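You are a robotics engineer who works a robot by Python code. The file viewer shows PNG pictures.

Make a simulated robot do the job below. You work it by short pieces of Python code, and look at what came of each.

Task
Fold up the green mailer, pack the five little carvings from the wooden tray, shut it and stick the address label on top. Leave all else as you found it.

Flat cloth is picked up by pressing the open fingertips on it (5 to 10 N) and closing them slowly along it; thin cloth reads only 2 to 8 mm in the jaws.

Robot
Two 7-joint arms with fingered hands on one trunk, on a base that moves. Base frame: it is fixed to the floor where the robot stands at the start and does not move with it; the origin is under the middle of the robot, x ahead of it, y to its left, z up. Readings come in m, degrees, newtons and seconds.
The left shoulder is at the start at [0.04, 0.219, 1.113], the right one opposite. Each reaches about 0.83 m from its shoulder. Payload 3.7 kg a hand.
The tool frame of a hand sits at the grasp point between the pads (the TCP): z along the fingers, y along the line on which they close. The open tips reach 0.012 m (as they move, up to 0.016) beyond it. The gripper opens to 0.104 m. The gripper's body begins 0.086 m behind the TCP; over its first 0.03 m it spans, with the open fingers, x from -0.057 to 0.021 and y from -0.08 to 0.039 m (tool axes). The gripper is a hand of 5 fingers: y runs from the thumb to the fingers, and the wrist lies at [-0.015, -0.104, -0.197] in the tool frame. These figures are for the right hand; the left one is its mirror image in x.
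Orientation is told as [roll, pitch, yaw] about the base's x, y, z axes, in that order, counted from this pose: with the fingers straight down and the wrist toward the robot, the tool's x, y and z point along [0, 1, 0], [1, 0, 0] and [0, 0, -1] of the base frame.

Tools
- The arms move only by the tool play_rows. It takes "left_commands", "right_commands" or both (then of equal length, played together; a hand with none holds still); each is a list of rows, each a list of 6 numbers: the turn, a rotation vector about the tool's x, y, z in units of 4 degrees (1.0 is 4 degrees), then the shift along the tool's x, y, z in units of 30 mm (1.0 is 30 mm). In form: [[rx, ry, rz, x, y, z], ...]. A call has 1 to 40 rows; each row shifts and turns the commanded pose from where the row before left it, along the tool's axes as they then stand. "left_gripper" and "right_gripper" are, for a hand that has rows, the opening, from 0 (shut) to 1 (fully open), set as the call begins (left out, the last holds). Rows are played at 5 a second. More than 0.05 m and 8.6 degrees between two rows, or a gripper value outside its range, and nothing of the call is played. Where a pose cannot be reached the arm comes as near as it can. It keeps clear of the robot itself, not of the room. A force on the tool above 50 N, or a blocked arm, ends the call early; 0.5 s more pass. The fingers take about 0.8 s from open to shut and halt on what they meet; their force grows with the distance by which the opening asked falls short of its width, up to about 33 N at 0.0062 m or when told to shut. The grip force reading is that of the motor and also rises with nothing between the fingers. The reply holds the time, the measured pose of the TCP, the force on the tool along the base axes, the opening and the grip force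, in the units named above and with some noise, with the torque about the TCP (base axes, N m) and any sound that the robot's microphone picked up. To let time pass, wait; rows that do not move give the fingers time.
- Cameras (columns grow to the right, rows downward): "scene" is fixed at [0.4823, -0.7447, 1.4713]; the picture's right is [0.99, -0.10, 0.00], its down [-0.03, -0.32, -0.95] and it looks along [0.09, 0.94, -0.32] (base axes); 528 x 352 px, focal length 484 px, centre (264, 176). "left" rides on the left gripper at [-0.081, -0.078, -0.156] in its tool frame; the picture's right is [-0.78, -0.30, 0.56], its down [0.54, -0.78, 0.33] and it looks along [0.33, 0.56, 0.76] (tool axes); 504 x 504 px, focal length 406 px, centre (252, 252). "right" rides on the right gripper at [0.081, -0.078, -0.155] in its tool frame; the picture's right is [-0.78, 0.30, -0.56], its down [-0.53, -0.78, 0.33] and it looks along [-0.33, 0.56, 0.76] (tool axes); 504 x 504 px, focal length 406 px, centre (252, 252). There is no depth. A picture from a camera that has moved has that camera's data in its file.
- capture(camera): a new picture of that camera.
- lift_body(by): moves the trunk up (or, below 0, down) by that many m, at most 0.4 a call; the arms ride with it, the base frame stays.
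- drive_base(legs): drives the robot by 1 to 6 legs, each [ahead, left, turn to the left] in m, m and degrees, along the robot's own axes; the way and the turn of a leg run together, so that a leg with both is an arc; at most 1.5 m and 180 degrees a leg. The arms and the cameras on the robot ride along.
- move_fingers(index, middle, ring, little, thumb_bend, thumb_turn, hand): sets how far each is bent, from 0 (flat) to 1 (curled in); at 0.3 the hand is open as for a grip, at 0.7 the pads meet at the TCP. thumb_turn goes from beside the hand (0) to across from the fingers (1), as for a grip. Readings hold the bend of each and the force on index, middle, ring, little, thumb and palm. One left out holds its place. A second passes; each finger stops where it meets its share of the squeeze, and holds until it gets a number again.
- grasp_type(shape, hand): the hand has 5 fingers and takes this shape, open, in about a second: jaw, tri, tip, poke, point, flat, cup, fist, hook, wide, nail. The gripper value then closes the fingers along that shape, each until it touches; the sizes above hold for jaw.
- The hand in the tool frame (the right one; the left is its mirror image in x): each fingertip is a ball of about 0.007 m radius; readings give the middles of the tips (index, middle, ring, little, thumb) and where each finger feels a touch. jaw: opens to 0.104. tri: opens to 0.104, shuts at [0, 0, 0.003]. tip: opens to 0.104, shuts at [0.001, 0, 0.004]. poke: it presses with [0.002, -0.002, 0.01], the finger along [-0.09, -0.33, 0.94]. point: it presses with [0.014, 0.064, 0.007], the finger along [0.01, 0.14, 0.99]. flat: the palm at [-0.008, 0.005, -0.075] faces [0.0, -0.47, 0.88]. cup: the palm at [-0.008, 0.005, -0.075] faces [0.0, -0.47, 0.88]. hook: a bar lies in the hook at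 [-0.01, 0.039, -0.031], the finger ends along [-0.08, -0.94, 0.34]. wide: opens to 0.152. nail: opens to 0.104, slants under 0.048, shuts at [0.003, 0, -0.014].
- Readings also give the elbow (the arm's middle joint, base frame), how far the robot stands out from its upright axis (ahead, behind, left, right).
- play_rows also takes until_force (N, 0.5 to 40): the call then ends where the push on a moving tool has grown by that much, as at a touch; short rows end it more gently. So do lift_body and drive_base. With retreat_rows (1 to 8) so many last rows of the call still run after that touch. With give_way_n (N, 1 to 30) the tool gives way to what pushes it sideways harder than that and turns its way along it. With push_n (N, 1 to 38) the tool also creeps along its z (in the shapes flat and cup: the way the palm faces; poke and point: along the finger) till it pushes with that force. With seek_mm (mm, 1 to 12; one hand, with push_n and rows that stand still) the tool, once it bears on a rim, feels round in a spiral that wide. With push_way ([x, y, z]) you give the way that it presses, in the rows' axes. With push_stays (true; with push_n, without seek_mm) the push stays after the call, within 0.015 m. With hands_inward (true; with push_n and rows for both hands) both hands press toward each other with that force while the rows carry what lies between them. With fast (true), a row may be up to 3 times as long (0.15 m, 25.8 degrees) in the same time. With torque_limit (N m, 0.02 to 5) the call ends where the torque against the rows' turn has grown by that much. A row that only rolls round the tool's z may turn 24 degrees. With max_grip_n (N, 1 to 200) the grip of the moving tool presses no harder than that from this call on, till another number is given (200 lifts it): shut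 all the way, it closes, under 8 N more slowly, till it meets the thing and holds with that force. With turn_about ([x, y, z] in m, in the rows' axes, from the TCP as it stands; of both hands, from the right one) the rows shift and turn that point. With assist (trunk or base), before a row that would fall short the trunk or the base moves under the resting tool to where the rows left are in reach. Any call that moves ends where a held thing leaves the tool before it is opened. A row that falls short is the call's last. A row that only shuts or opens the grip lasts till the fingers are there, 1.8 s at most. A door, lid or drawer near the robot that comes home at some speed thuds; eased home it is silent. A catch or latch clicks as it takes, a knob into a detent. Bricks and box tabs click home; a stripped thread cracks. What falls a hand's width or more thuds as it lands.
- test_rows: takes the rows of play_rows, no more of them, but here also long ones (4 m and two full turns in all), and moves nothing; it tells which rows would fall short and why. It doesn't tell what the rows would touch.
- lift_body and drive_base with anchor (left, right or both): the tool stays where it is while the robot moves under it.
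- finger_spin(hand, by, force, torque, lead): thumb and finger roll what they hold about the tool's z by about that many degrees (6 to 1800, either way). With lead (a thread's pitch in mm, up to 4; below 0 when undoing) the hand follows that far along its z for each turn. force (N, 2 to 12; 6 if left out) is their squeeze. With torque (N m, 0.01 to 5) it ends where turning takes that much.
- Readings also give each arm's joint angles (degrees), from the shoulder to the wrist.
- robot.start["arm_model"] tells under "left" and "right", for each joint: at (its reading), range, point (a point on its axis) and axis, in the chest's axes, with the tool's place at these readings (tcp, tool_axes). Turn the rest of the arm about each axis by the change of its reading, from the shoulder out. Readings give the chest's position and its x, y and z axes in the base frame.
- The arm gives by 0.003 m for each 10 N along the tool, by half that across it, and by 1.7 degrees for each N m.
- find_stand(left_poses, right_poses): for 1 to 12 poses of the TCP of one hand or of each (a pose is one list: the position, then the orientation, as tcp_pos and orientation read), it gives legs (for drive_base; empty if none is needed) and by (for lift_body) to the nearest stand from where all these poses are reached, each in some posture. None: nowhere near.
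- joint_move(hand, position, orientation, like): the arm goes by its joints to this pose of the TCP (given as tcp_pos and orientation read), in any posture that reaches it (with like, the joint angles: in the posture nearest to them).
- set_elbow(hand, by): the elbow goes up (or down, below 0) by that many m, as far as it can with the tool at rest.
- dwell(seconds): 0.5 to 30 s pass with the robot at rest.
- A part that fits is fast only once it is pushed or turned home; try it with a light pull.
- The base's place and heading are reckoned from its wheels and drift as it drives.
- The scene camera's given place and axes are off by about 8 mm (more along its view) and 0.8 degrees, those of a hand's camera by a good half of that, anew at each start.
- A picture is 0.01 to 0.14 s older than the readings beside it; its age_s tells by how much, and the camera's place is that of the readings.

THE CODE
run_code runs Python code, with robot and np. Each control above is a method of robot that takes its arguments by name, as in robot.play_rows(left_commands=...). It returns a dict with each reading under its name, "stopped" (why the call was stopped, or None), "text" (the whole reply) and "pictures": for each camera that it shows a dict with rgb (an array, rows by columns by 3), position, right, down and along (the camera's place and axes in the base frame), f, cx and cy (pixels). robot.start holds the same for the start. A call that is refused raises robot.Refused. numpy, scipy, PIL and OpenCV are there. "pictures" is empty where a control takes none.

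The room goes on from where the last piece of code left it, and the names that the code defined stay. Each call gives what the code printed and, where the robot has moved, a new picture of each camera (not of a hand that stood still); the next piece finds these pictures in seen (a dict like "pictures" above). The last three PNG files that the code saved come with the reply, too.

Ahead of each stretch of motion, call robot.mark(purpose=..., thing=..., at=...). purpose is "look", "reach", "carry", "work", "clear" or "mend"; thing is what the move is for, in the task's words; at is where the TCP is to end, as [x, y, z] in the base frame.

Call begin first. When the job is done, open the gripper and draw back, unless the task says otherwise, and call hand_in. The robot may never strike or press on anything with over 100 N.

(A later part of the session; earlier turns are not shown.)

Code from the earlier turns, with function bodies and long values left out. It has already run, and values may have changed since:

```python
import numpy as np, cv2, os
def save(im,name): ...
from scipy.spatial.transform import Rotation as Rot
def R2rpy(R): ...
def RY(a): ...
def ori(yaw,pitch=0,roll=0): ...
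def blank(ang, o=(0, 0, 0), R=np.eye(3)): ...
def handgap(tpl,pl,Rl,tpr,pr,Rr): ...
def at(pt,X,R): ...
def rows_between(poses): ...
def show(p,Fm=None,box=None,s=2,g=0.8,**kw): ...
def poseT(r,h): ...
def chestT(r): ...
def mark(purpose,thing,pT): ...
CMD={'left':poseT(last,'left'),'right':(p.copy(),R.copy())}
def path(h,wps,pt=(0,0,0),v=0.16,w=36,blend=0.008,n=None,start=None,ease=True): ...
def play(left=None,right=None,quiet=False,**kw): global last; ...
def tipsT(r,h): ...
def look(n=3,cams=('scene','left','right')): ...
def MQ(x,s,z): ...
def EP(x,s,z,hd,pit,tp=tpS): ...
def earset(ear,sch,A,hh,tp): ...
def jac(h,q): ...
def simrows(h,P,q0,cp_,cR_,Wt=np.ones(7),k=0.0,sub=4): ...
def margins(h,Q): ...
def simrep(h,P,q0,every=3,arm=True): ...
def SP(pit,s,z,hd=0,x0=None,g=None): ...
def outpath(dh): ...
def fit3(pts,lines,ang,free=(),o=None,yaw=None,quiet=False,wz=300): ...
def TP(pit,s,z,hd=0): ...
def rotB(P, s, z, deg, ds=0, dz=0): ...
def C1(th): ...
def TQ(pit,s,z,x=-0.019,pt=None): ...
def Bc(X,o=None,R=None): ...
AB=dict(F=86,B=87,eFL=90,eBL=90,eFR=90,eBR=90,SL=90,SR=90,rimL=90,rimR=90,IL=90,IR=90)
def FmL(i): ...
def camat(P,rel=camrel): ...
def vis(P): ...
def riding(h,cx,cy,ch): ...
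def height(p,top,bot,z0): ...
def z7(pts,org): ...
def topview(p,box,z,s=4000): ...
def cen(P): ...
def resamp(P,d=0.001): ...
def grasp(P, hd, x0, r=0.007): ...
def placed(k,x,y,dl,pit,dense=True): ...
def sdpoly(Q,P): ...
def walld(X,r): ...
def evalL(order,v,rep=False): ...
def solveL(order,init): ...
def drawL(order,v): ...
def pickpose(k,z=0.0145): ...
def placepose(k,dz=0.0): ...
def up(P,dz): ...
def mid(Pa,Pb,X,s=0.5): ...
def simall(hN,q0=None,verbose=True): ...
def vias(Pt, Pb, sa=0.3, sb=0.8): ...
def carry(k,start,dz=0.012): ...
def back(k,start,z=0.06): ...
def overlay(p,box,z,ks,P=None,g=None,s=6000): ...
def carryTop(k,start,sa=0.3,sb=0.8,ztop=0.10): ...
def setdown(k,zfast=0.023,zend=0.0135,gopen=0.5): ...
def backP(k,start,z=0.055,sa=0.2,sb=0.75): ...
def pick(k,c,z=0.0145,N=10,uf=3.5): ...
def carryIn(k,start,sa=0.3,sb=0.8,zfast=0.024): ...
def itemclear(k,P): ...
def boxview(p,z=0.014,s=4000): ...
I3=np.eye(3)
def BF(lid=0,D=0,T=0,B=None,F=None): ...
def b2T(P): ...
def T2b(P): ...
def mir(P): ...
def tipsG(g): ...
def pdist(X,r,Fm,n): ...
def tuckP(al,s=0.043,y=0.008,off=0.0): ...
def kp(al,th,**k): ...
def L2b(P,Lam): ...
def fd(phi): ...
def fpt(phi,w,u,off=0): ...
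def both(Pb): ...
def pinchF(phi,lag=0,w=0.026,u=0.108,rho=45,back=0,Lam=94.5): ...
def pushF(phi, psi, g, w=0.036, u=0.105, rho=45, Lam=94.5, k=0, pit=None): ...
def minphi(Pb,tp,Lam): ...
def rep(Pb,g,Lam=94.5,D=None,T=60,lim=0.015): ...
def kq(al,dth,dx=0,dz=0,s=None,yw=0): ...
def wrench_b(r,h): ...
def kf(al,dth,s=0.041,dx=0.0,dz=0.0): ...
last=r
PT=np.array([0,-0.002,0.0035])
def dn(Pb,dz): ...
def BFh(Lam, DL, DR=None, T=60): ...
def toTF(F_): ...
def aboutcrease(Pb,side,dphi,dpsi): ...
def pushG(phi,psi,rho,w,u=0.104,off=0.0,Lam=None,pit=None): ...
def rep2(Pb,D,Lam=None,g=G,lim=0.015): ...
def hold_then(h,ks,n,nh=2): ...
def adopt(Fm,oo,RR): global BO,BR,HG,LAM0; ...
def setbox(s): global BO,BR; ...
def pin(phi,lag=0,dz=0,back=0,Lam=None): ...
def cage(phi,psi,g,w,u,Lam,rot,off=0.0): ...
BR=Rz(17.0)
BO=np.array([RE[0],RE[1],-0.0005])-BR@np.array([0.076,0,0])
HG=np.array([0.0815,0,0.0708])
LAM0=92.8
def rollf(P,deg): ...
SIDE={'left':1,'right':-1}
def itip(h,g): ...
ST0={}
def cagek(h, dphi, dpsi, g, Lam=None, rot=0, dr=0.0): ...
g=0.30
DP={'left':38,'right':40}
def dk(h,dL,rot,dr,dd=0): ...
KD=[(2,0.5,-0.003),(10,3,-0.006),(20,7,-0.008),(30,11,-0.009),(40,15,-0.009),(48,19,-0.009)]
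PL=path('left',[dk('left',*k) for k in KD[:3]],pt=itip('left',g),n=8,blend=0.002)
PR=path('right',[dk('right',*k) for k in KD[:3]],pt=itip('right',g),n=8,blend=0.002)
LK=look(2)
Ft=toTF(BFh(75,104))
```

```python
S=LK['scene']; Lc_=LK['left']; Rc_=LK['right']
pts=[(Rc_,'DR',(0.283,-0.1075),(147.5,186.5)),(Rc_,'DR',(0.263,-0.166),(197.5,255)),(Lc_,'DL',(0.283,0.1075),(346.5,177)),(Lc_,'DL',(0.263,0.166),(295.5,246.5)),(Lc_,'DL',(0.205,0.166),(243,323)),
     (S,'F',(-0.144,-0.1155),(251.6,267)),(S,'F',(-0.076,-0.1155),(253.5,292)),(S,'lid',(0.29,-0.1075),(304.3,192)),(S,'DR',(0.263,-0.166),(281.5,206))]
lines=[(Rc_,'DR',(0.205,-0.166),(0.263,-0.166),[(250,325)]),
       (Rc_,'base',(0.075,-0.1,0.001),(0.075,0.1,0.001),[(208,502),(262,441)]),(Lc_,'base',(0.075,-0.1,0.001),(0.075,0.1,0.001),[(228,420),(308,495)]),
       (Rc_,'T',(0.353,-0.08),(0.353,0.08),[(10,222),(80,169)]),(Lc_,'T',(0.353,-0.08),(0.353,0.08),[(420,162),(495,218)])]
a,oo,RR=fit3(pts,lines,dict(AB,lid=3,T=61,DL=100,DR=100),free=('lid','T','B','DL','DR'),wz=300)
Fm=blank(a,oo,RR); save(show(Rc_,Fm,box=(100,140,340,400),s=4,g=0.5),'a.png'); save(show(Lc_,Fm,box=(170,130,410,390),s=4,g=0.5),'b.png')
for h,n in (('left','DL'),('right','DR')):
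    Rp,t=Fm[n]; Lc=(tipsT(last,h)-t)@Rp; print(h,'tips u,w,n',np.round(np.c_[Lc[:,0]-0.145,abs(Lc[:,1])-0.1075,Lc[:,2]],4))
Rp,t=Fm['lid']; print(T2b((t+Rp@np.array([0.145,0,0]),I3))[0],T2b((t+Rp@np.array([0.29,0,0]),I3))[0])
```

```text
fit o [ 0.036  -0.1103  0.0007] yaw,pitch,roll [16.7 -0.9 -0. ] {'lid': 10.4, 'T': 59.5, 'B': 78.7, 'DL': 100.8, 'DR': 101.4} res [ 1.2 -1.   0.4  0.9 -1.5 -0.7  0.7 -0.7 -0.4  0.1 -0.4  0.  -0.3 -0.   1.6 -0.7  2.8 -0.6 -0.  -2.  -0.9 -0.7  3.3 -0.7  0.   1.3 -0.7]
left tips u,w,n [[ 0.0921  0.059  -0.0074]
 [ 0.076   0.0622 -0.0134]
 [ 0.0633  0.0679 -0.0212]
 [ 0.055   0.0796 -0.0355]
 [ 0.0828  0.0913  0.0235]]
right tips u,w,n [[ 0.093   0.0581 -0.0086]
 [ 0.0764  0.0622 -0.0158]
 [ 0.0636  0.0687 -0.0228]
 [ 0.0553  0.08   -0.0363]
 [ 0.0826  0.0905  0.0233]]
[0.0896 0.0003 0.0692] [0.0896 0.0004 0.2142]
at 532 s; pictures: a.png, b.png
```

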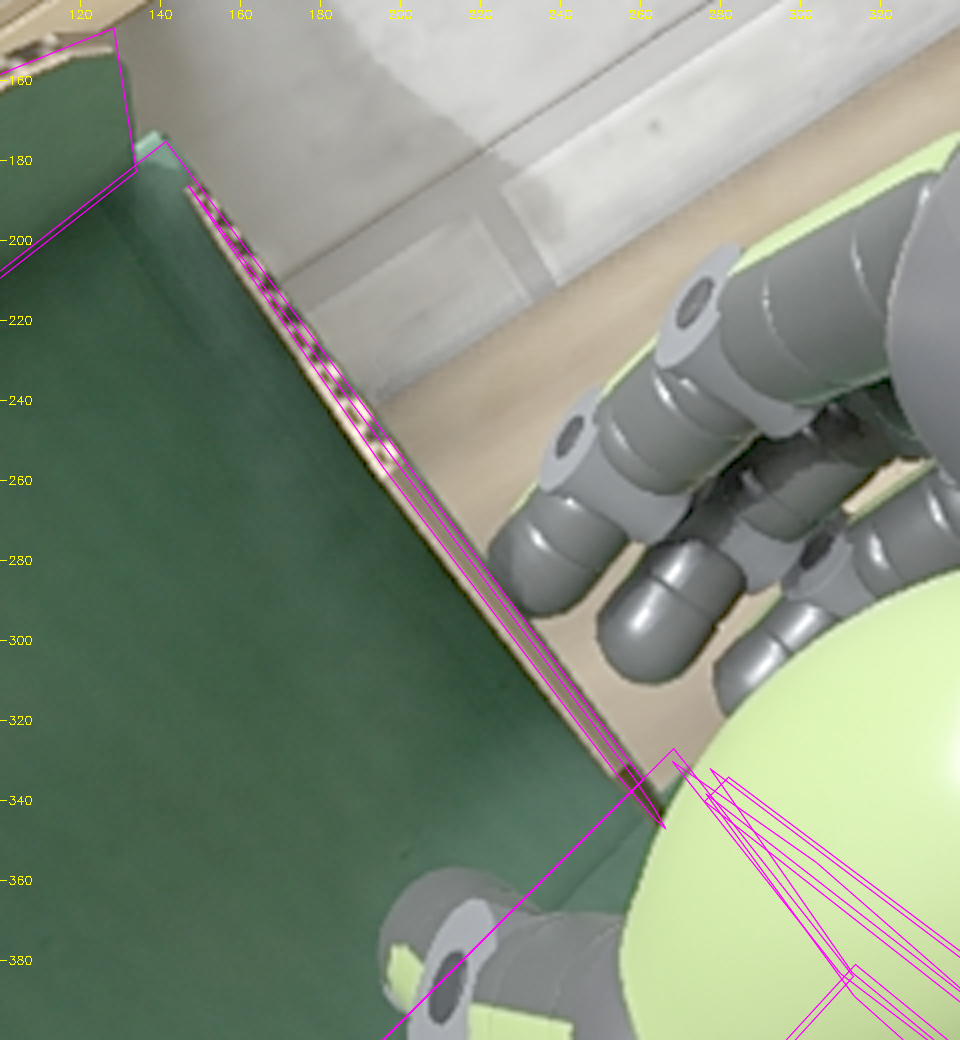

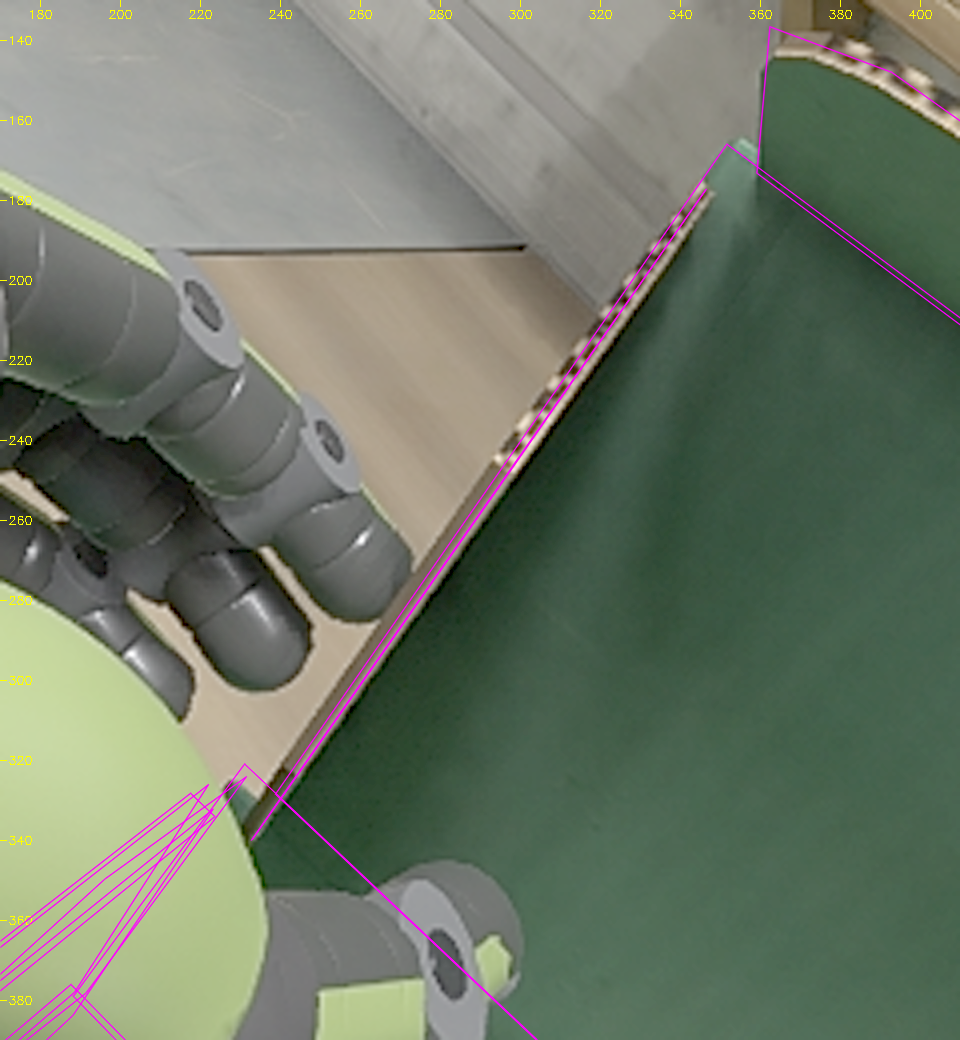

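```python
HG=np.array([0.0835,0,0.0705]); LAM0=92.3
def ck(phi,psi,rho,g,w,u,Lam=None,rot=0,off=0.0):
    Lam=LAM0 if Lam is None else Lam
    X=L2b((fpt(phi,w,u,0.0075+off),I3),Lam)[0]; return at(tipsG(g)[0],X,RY(-rot)@ori(psi,0,rho))
c0=T2b(CMD['right']); print(c0[0]+c0[1]@tipsG(0.3)[0],R2rpy(c0[1]))
k1=ck(100,-59,63,0.3,0.046,0.097,off=-0.001); k2=ck(96,-60,60,0.3,0.035,0.102,off=-0.002); k3=ck(93,-66,58,0.18,0.035,0.102,off=-0.002)
for k,D,g_ in ((k1,100,0.3),(k2,96,0.3),(k3,93,0.18)): print(k[0]+k[1]@tipsG(g_)[0]); rep2(k,D,g=g_)
PL=path('left',[both(k1)[0],both(k2)[0]],pt=itip('left',0.3),n=5); PR=path('right',[both(k1)[1],both(k2)[1]],pt=itip('right',0.3),n=5)
PL2=path('left',[both(k3)[0]],n=2,start=PL[-1],ease=False); PR2=path('right',[both(k3)[1]],n=2,start=PR[-1],ease=False)
tx=robot.test_rows(left_commands=rows_between(PL+PL2[1:]),right_commands=rows_between(PR+PR2[1:]))['text'].split('\n')[0]; print(tx)
mark('mend','dust flaps of the green mailer',PR2[-1][0])
r=play(left=PL,right=PR)
for h in SIDE: print(h,wrench_b(last,h),last[h+'_fingertips'][0],T2b((tipsT(last,h)[0],I3))[0])
ok=min(last[h+'_finger forces'][0] for h in SIDE)>0.4 and 'every row' in tx
if ok:
    r=play(left=PL2,right=PR2,left_gripper=0.18,right_gripper=0.18)
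    for h in SIDE: print(h,wrench_b(last,h),last[h+'_fingertips'][0],T2b((tipsT(last,h)[0],I3))[0])
LK=look(2); Ft=toTF(BFh(LAM0,93))
save(show(LK['right'],Ft,box=(100,140,360,420),s=4,g=0.5),'a.png'); save(show(LK['left'],Ft,box=(150,130,410,410),s=4,g=0.5),'b.png'); save(show(LK['scene'],Ft,box=(160,110,360,310),s=5),'c.png')
```

```text
[ 0.0303 -0.1023  0.1618] [ 65.9145  -5.6903 -60.0198]
[ 0.041  -0.1059  0.1693]
100 {'index': np.float64(-1.5), 'middle': np.float64(3.5), 'ring': np.float64(11.3), 'thumb': np.float64(24.4), 'palm': np.float64(62.6)} |  | gap 89
[ 0.0522 -0.1093  0.1738]
96 {'index': np.float64(-2.5), 'middle': np.float64(2.4), 'ring': np.float64(10.0), 'thumb': np.float64(18.9), 'palm': np.float64(54.1)} |  | gap 84
[ 0.0524 -0.1112  0.1738]
93 {'index': np.float64(-2.5), 'middle': np.float64(1.6), 'ring': np.float64(7.9), 'thumb': np.float64(10.2), 'palm': np.float64(52.5)} |  | gap 50
every row is in reach
t 533.0 stopped: None
  left T [ 0.0409 -0.0123  0.1699] [-59.9   0.   76.9] F [-0.7  0.4 -0.1] w 0.0301 gf 0.0 ff [0.9, 0.0, 0.0, 0.1, 0.0, 0.0] q [30, 25, -34, 115, -10, -78, 119] elb [-0.39  0.05  0.12]
  right T [ 0.0974 -0.1904  0.1718] [ 60.2   0.4 -43. ] F [-0.1 -0.1 -0.5] w 0.0326 gf 0.1 ff [1.0, 0.0, 0.0, 0.0, 0.0, 0.0] q [38, 7, -48, 103, -23, -87, 126] elb [-0.17 -0.5   0.12]
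  > left_touch: [[-0.0079, 0.017, 0.0072], -, -, -, -]
  > right_touch: [[0.008, 0.0175, 0.0068], -, -, -, -]
  > left joints allow a turn about the tool's z of: [350.0, -90.0]
  > right joints allow a turn about the tool's z of: [60.0, -360.0]
  off plan left [-0.9 -0.2 -1.2] 0.1
  off plan right [ 1.2 -0.4  0.7] 0.4
left (array([-0.5811,  0.585 , -0.1   ]), array([0.0036, 0.0446, 0.02  ]), array([0.0344, 0.093 , 0.1694])) [-0.0064, 0.0221, 0.0039] [0.0512 0.1088 0.173 ]
right (array([-0.1373, -0.0338, -0.5   ]), array([ 0.0121,  0.0394, -0.02  ]), array([ 0.0364, -0.0937,  0.1713])) [0.0069, 0.0226, 0.0038] [ 0.0536 -0.11    0.1753]
t 533.9 stopped: None
  left T [ 0.0425 -0.0061  0.169 ] [-58.    0.2  83. ] F [-0.1  1.2  0.2] w 0.0255 gf 6.7 ff [1.1, 0.0, 0.0, 0.0, 0.0, 0.0] q [32, 21, -34, 112, -15, -85, 120] elb [-0.37  0.03  0.12]
  right T [ 0.1036 -0.1949  0.1722] [ 58.3   0.  -48.9] F [-1.6 -1.7 -1.1] w 0.0204 gf 26.7 ff [2.7, 0.0, 0.0, 0.1, 2.8, 0.1] q [40, 4, -48, 100, -26, -92, 126] elb [-0.17 -0.48  0.13]
  > left_touch: [[-0.0062, 0.0145, 0.005], -, -, -, -]
  > right_touch: [[0.006, 0.0062, 0.0032], -, -, -, [0.0023, 0.0038, 0.0035]]
  > left joints allow a turn about the tool's z of: [360.0, -70.0]
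  > right joints allow a turn about the tool's z of: [60.0, -360.0]
  off plan left [-1.8 -1.  -2.3] 0.2
  off plan right [ 1.5 -0.6  0.9] 0.3
left (array([0.2268, 1.1483, 0.2   ]), array([0.0189, 0.0119, 0.01  ]), array([0.0378, 0.0985, 0.1685])) [-0.0063, 0.0202, 0.0033] [0.0516 0.1145 0.1721]
right (array([-1.9761, -1.1424, -1.1   ]), array([ 0.0498,  0.005 , -0.01  ]), array([ 0.041 , -0.0999,  0.1717])) [0.0054, 0.0122, 0.0018] [ 0.05   -0.1092  0.1754]
at 534 s; pictures: scene, right, left, a.png, b.png, c.png
```

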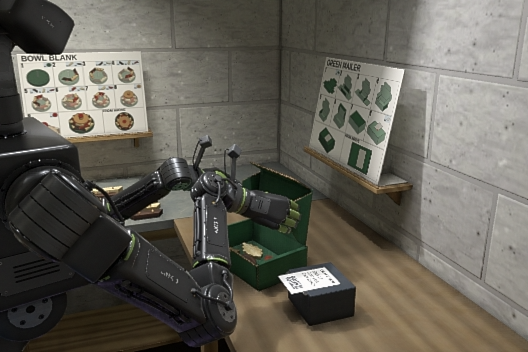

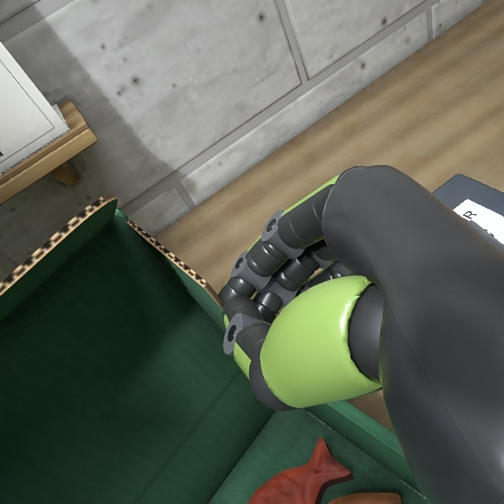

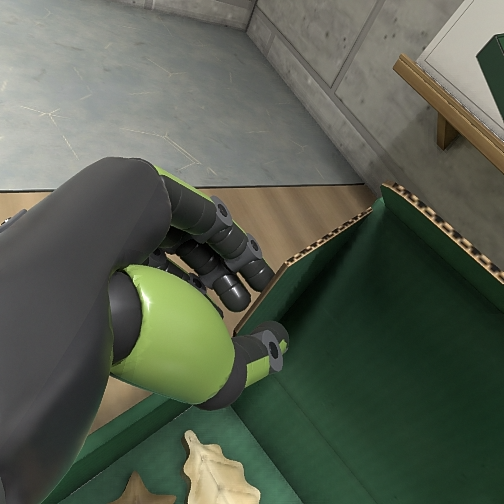

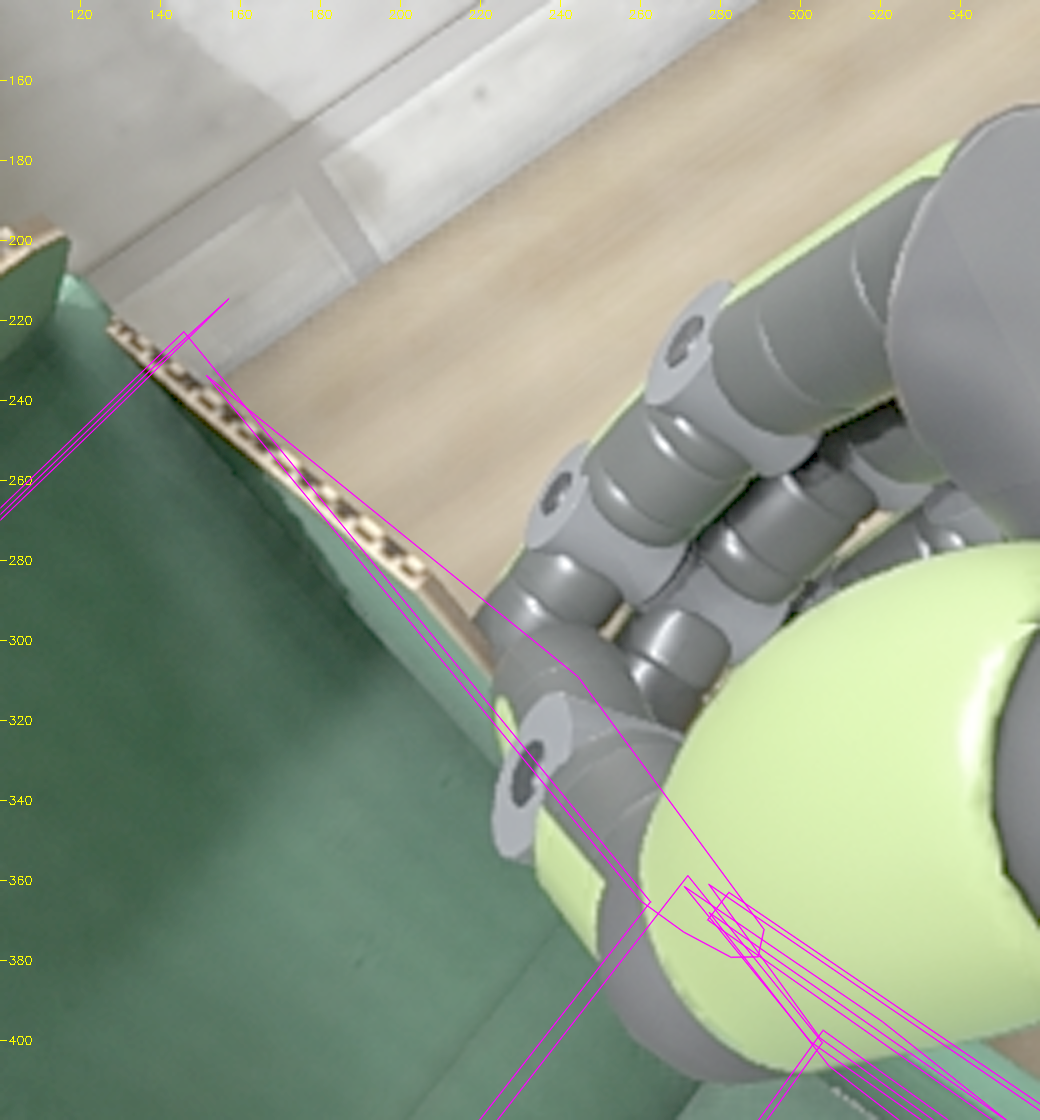

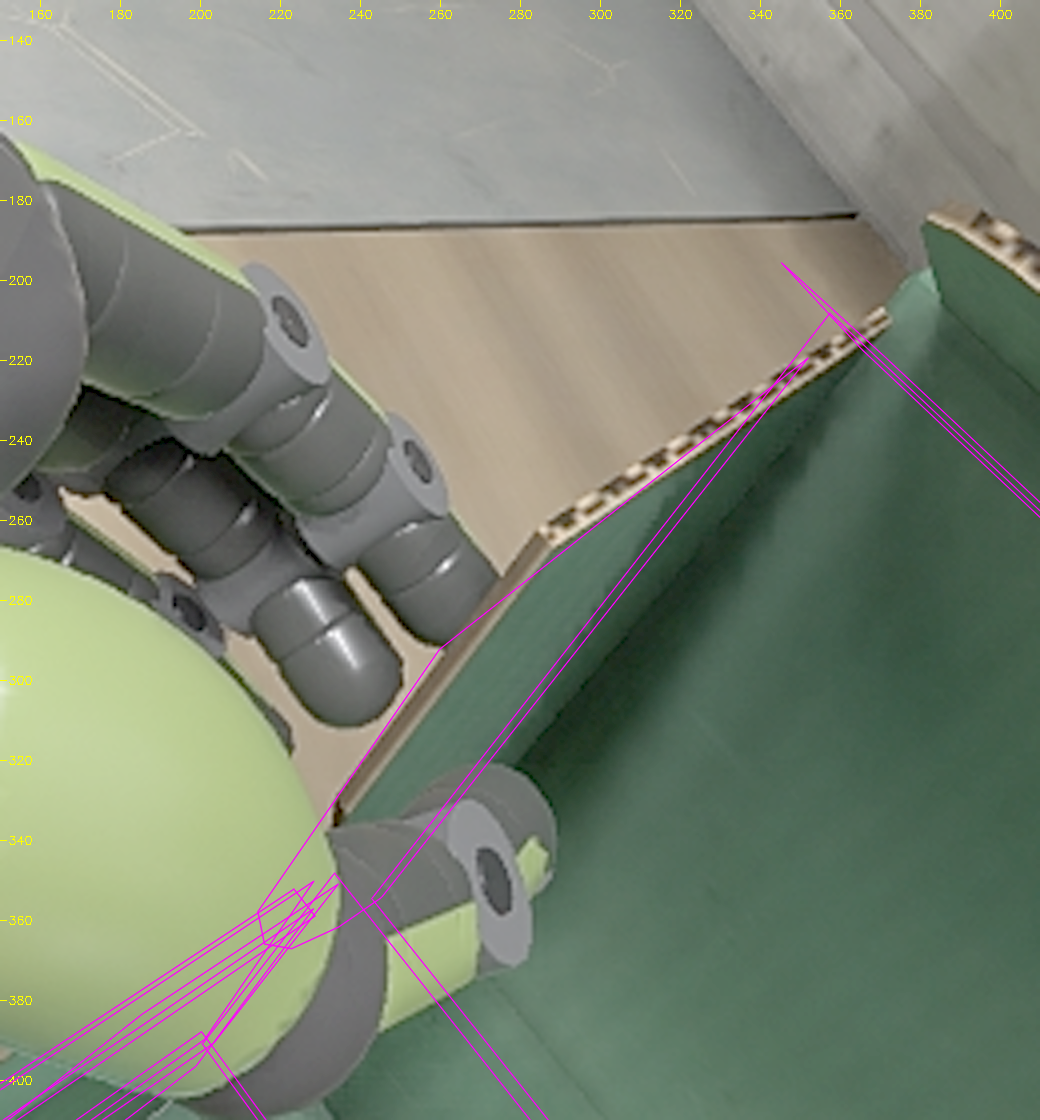

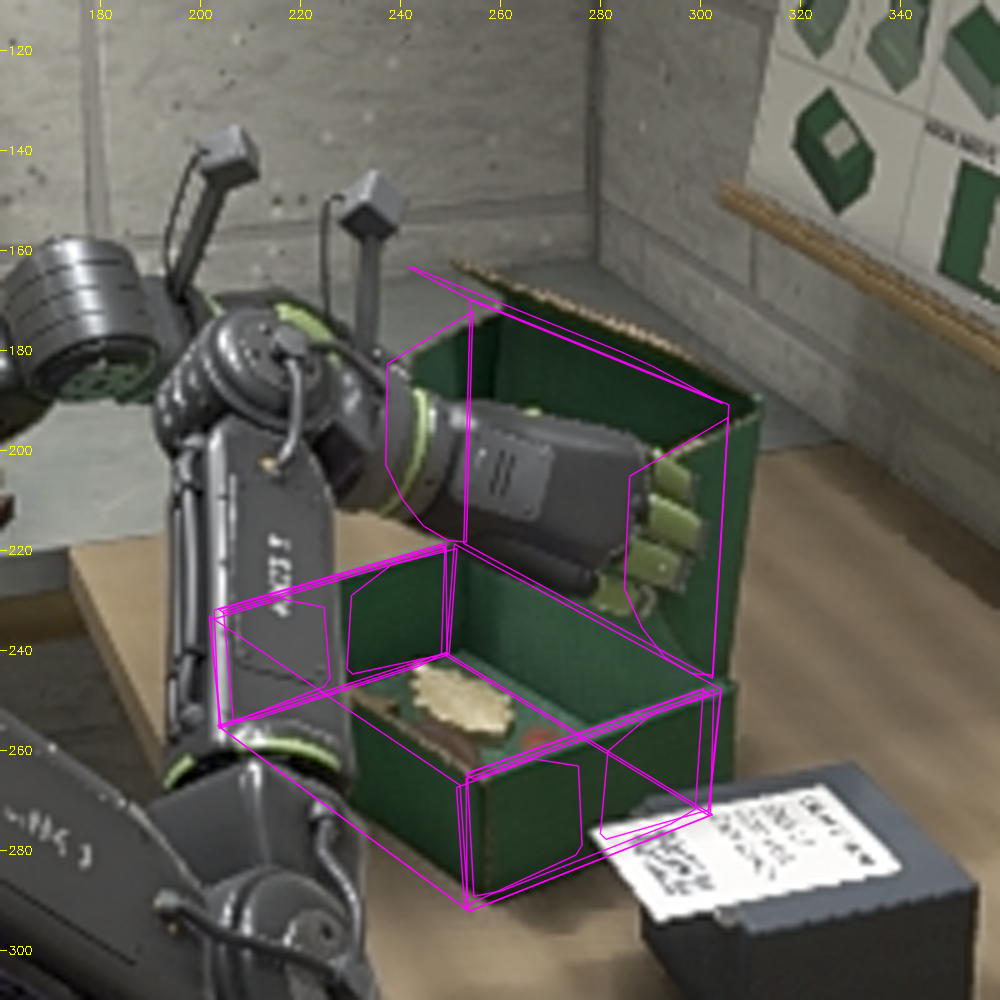

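```python
S=LK['scene']; Lc_=LK['left']; Rc_=LK['right']
pts=[(Rc_,'DR',(0.283,-0.1075),(128,221)),(Rc_,'DR',(0.263,-0.166),(206,285)),(Lc_,'DL',(0.283,0.1075),(371,208.5)),(Lc_,'DL',(0.263,0.166),(285.5,264.5)),(Lc_,'DL',(0.205,0.166),(234.5,333)),
     (S,'F',(-0.144,-0.1155),(255.5,265.5)),(S,'F',(-0.076,-0.1155),(257,290.5)),(S,'lid',(0.29,-0.1075),(312,189.5)),(S,'DR',(0.263,-0.166),(292,202.5)),(S,'B',(0.145,-0.1155),(307,246)),(Lc_,'base',(0.075,0.1095,0.001),(195,404))]
lines=[(Rc_,'base',(0.075,-0.1,0.001),(0.075,0.1,0.001),[(208,502),(275,412)]),(Lc_,'base',(0.075,-0.1,0.001),(0.075,0.1,0.001),[(232,410),(301,500)]),
       (Rc_,'lid',(0.145,-0.1,0.001),(0.145,0.1,0.001),[(208,406),(242,366)]),(Lc_,'lid',(0.145,-0.1,0.001),(0.145,0.1,0.001),[(275,377),(311,419)]),
       (Rc_,'T',(0.353,-0.08),(0.353,0.08),[(10,280),(80,219)]),(Lc_,'T',(0.353,-0.08),(0.353,0.08),[(430,213),(495,273)])]
a,oo,RR=fit3(pts[:-1],lines,dict(AB,lid=0,T=61,DL=90,DR=90),free=('lid','T','B','DL','DR'),o=BO+BR@[0.018,0,0],wz=300)
Fm=blank(a,oo,RR); save(show(Rc_,Fm,s=2,g=0.5),'a.png'); save(show(Lc_,Fm,s=2,g=0.5),'b.png')
for h,n in (('left','DL'),('right','DR')):
    Rp,t=Fm[n]; Lc=(tipsT(last,h)-t)@Rp; print(h,'tips u,w,n',np.round(np.c_[Lc[:,0]-0.145,abs(Lc[:,1])-0.1075,Lc[:,2]],4)[[0,1,4]]); print(last[h+'_fingertips'])
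adopt(Fm,oo,RR)
```

```text
fit o [ 0.0477 -0.1095  0.0007] yaw,pitch,roll [17.3 -1.2 -0.6] {'lid': -0.9, 'T': 61.1, 'B': 83.0, 'DL': 89.6, 'DR': 94.5} res [ 0.5 -0.3 -0.4 -0.4 -1.8  0.1  0.3 -1.  -0.7  1.4  0.7  0.2  1.4  0.1  1.  -0.7  0.7 -1.2  1.8 -0.9  1.8  0.5 -1.  -0.6  2.   0.1 -1.9 -1.   1.5 -0.3  0.7
 -2. ]
left tips u,w,n [[ 0.0972  0.055  -0.0064]
 [ 0.0815  0.0622 -0.0077]
 [ 0.0906  0.0733  0.0215]]
[[-0.0063, 0.0202, 0.0033], [0.0109, 0.0177, 0.0038], [0.0269, 0.0162, 0.0003], [0.0431, 0.0187, -0.0117], [0.0005, -0.013, 0.0004]]
right tips u,w,n [[ 0.0979  0.0574 -0.0065]
 [ 0.0836  0.0635 -0.0117]
 [ 0.0966  0.0686  0.0003]]
[[0.0054, 0.0122, 0.0018], [-0.0109, 0.0134, 0.0009], [-0.027, 0.0154, -0.0006], [-0.0427, 0.0181, -0.0123], [0.0018, 0.0009, -0.0038]]
HG [0.083  0.0007 0.0703] Lam 96.7
at 534 s; pictures: a.png, b.png
```

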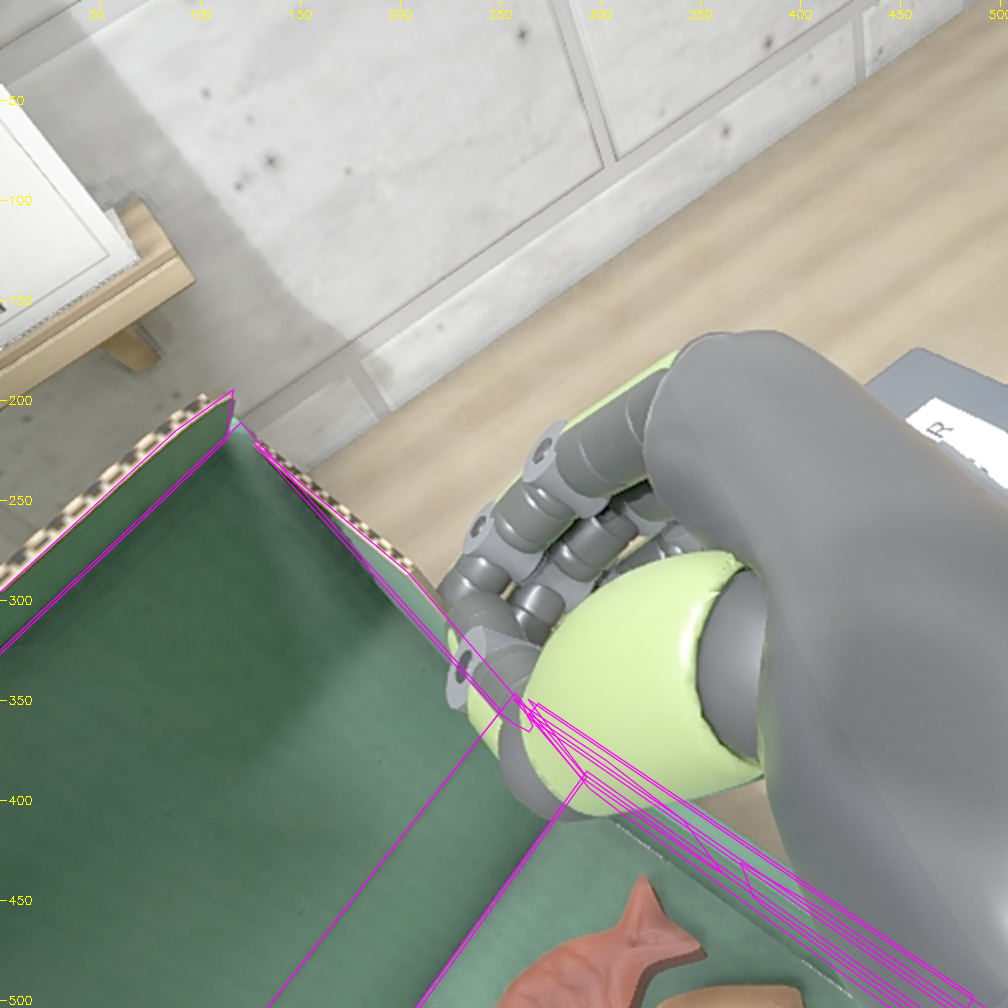

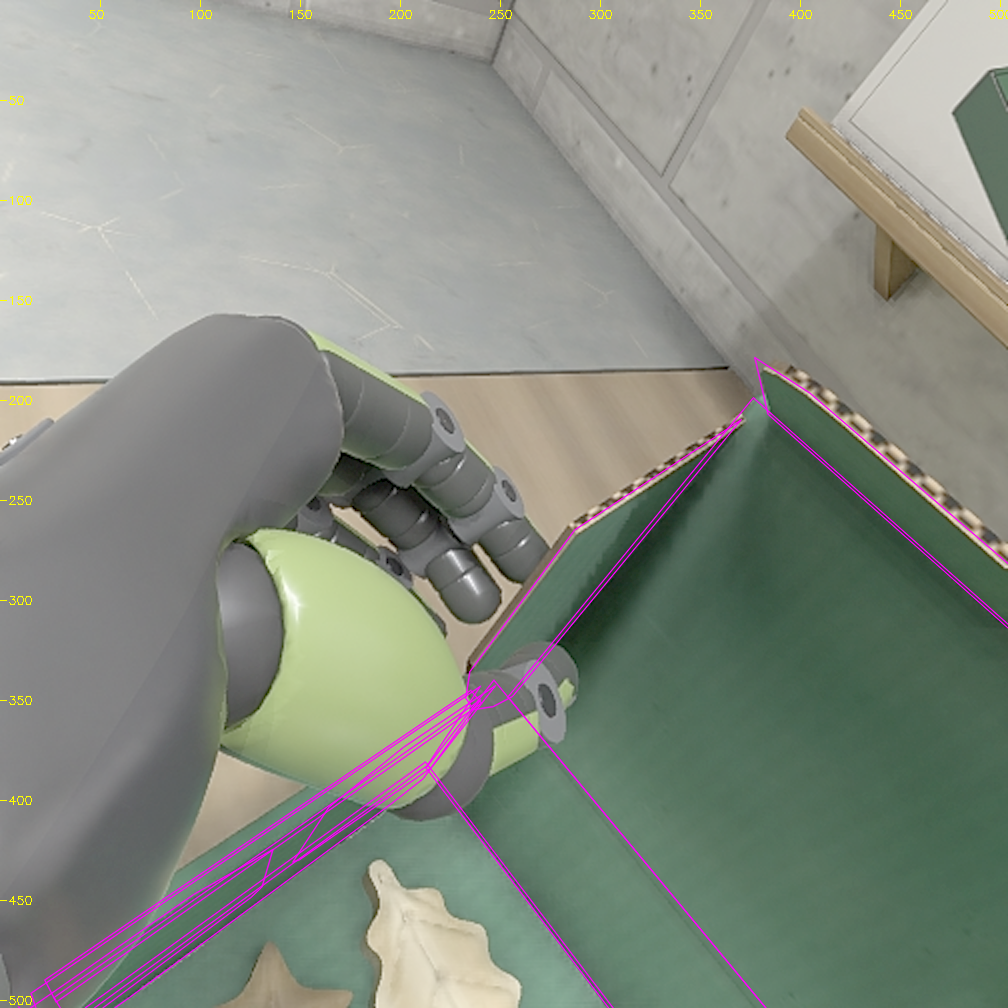

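```python
LAMc=LAM0; LAM0=94.0; g=0.36; RHO=50; WP=0.045; UP=0.106
ks=[ck(80,-63,56,g,0.053,0.100,Lam=96),ck(62,-59,53,g,0.051,0.104,Lam=94.5),pin(52,3)]
for k,D in zip(ks,(80,62,52)): rep2(k,D,g=g)
PL=path('left',[both(k)[0] for k in ks],pt=itip('left',g),n=8); PR=path('right',[both(k)[1] for k in ks],pt=itip('right',g),n=8)
mark('mend','dust flaps of the green mailer',PR[-1][0])
r=play(left=PL,right=PR,left_gripper=g,right_gripper=g)
LK=look(2); Ft=toTF(BFh(LAM0,52))
save(show(LK['right'],Ft,s=2,g=0.5),'a.png'); save(show(LK['left'],Ft,s=2,g=0.5),'b.png'); save(show(LK['scene'],Ft,box=(160,110,360,310),s=5),'c.png')
for h in SIDE: print(last[h+'_fingertips'])
```

```text
80 {'index': np.float64(0.1), 'middle': np.float64(3.1), 'ring': np.float64(10.7), 'thumb': np.float64(33.2), 'palm': np.float64(60.6)} |  | gap 79
62 {'index': np.float64(-0.1), 'middle': np.float64(1.0), 'ring': np.float64(9.3), 'thumb': np.float64(35.1), 'palm': np.float64(59.4)} |  | gap 132
52 {'index': np.float64(19.9), 'middle': np.float64(19.3), 'ring': np.float64(20.8), 'thumb': np.float64(15.7), 'palm': np.float64(58.2)} |  | gap 175
t 536.1 stopped: None
  left T [0.0575 0.0379 0.1809] [-46.9   2.   72.2] F [ 0.9 -0.  -0.6] w 0.0368 gf 0.2 ff [0.0, 0.0, 0.0, 0.1, 0.0, 0.0] q [40, 29, -29, 106, 9, -83, 103] elb [-0.36  0.07  0.16]
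  right T [ 0.1417 -0.2275  0.1831] [ 47.1   2.6 -37.5] F [ 0.  -0.2  0.2] w 0.0373 gf 0.1 ff [0.0, 0.0, 0.0, 0.0, 0.0, 0.1] q [48, 13, -42, 99, -1, -90, 111] elb [-0.13 -0.52  0.17]
  > left joints allow a turn about the tool's z of: [360.0, -90.0]
  > right joints allow a turn about the tool's z of: [90.0, -360.0]
  off plan left [-0.6 -0.8 -0.4] 0.4
  off plan right [ 1.2 -2.   1.8] 0.6
[[-0.0068, 0.0249, 0.0037], [0.011, 0.0251, 0.0037], [0.0274, 0.0264, -0.0001], [0.0429, 0.0281, -0.0114], [0.0001, -0.0274, 0.0029]]
[[0.0059, 0.0258, 0.0035], [-0.0102, 0.0258, 0.004], [-0.0263, 0.026, 0.0002], [-0.043, 0.0279, -0.012], [0.0002, -0.0273, 0.003]]
at 536 s; pictures: scene, right, left, a.png, b.png, c.png
```

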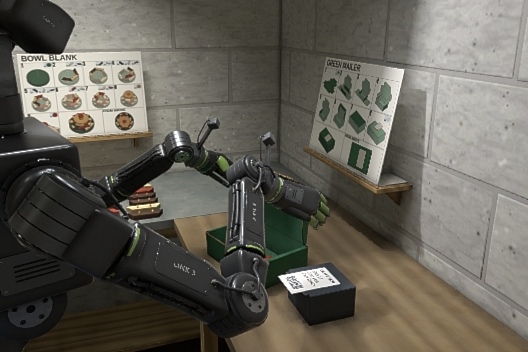

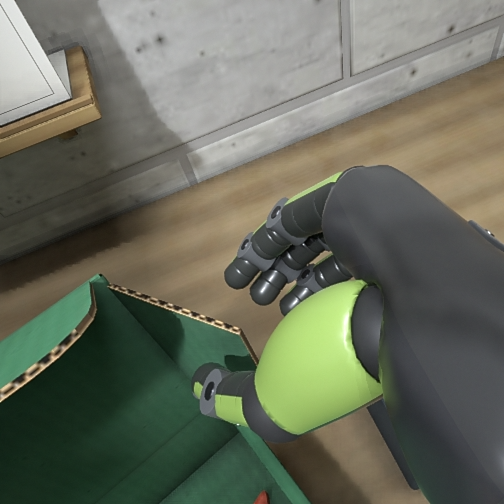

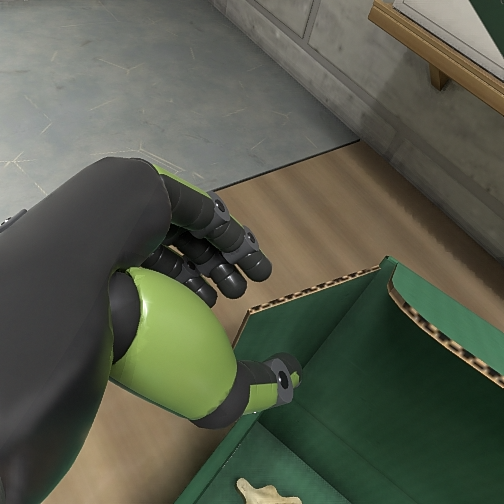

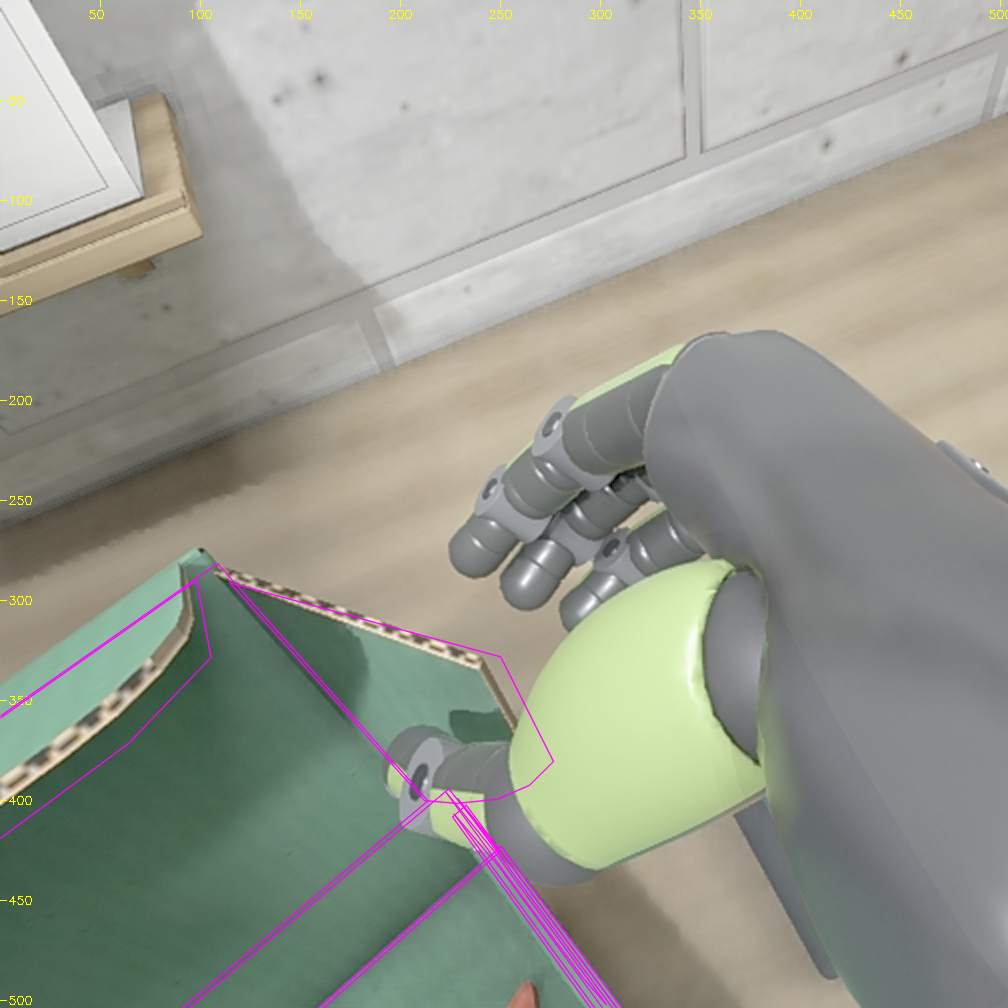

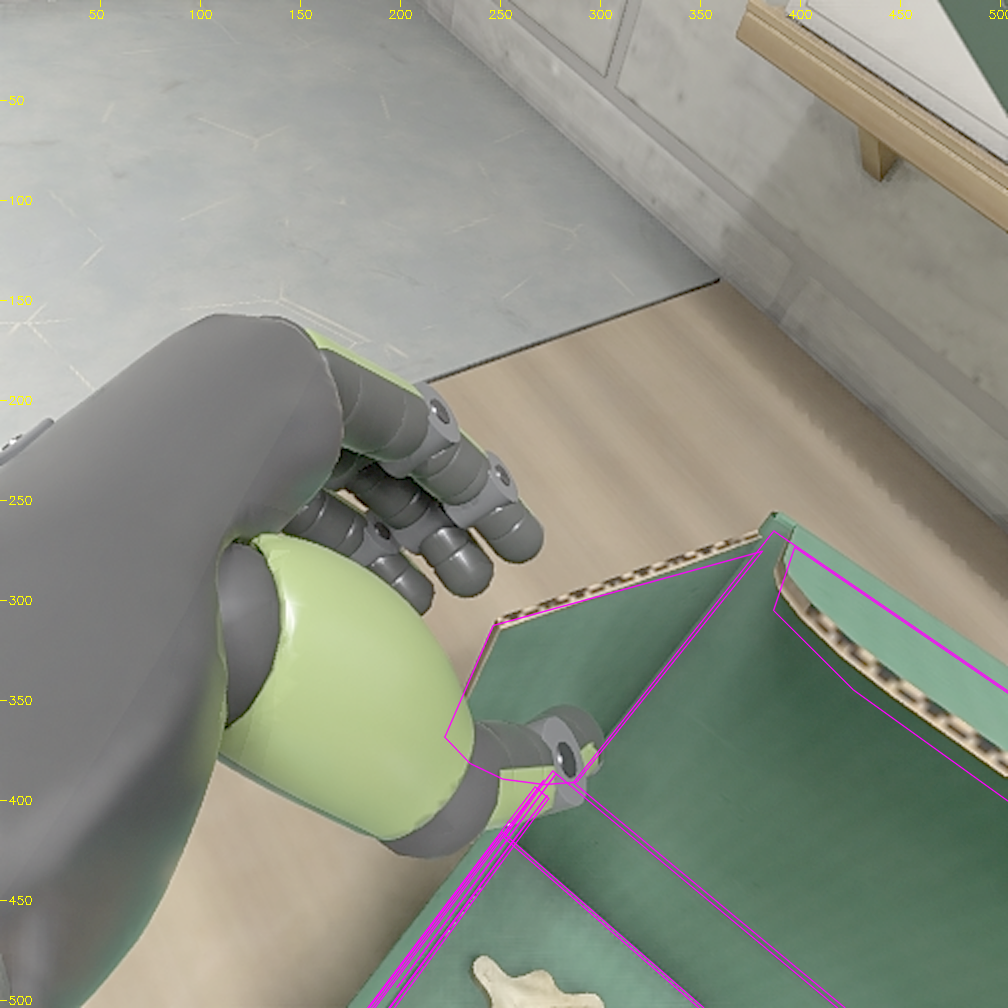

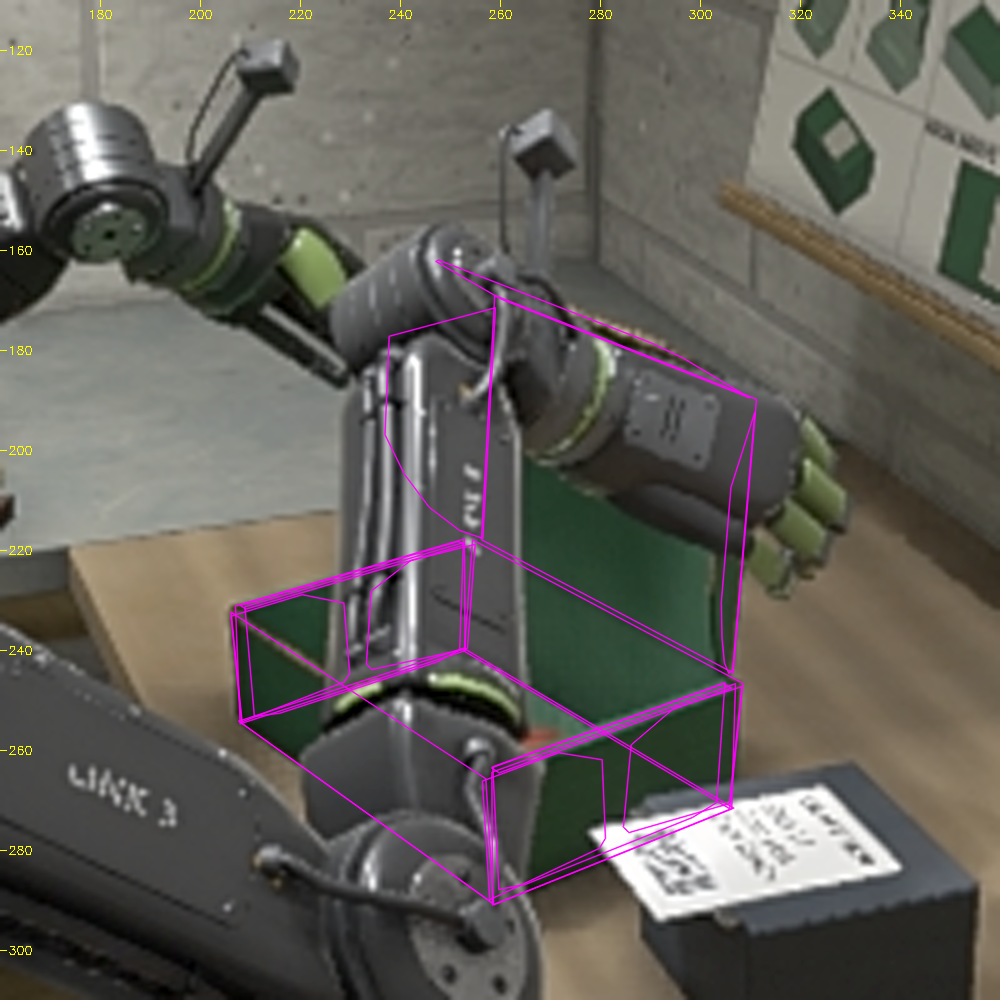

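```python
S=LK['scene']; Lc_=LK['left']; Rc_=LK['right']
pts=[(Rc_,'DR',(0.283,-0.1075),(109,286)),(Rc_,'DR',(0.263,-0.166),(240.5,331)),(Lc_,'DL',(0.283,0.1075),(379,267)),(Lc_,'DL',(0.263,0.166),(248.5,312)),(Lc_,'base',(0.075,0.1095,0.001),(257,421)),
     (S,'F',(-0.144,0.1155),(206.4,231.4)),(S,'F',(-0.076,0.1155),(208,253.5)),(S,'B',(0.145,-0.1155),(307.5,246))]
lines=[(Rc_,'base',(0.075,-0.1,0.001),(0.075,0.1,0.001),[(162,502),(236,436)]),(Lc_,'base',(0.075,-0.1,0.001),(0.075,0.1,0.001),[(350,502)]),
       (Rc_,'DR',(0.205,-0.166),(0.263,-0.166),[(256,361)]),(Lc_,'DL',(0.205,0.166),(0.263,0.166),[(234,345)]),
       (Rc_,'lid',(0.145,-0.1,0.001),(0.145,0.1,0.001),[(125,480),(170,442)]),(Lc_,'lid',(0.145,-0.1,0.001),(0.145,0.1,0.001),[(320,424),(400,491)]),
       (Rc_,'T',(0.353,-0.08),(0.353,0.08),[(5,393),(50,359)]),(Lc_,'T',(0.353,-0.08),(0.353,0.08),[(450,345),(495,377)])]
a,oo,RR=fit3(pts,lines,dict(AB,lid=0,T=61,DL=55,DR=55),free=('lid','T','B','DL','DR'),wz=300)
Fm=blank(a,oo,RR); save(show(Rc_,Fm,s=2,g=0.5),'a.png'); save(show(Lc_,Fm,s=2,g=0.5),'b.png')
for h,n in (('left','DL'),('right','DR')):
    Rp,t=Fm[n]; p,R=poseT(last,h); Lc=(np.vstack([tipsT(last,h),p+R@PT])-t)@Rp; print(h,'tips u,w,n',np.round(np.c_[Lc[:,0]-0.145,abs(Lc[:,1])-0.1075,Lc[:,2]],4))
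adopt(Fm,oo,RR)
```

```text
fit o [ 0.0474 -0.1086  0.0031] yaw,pitch,roll [17.6  0.  -0.1] {'lid': -3.3, 'T': 61.8, 'B': 86.9, 'DL': 56.0, 'DR': 56.6} res [-0.4  0.6 -1.1 -0.   0.1  1.1  0.4  0.1  0.   1.  -0.9 -0.  -0.2  0.2  0.4 -0.8 -0.6 -0.8  0.1 -0.6  0.3  0.1 -0.2  0.4 -0.3  0.4  1.1 -0.6 -0.9]
left tips u,w,n [[ 0.1095  0.0398 -0.0273]
 [ 0.0955  0.0507 -0.0282]
 [ 0.0849  0.0637 -0.0301]
 [ 0.0797  0.0821 -0.0325]
 [ 0.1029  0.0459  0.0247]
 [ 0.1034  0.0448 -0.0007]]
right tips u,w,n [[ 0.1103  0.0439 -0.0335]
 [ 0.0972  0.0533 -0.034 ]
 [ 0.0868  0.0661 -0.0348]
 [ 0.081   0.0859 -0.0374]
 [ 0.1052  0.0493  0.0194]
 [ 0.1051  0.0483 -0.0059]]
HG [0.0798 0.0001 0.0715] Lam 96.5
at 536 s; pictures: a.png, b.png
```

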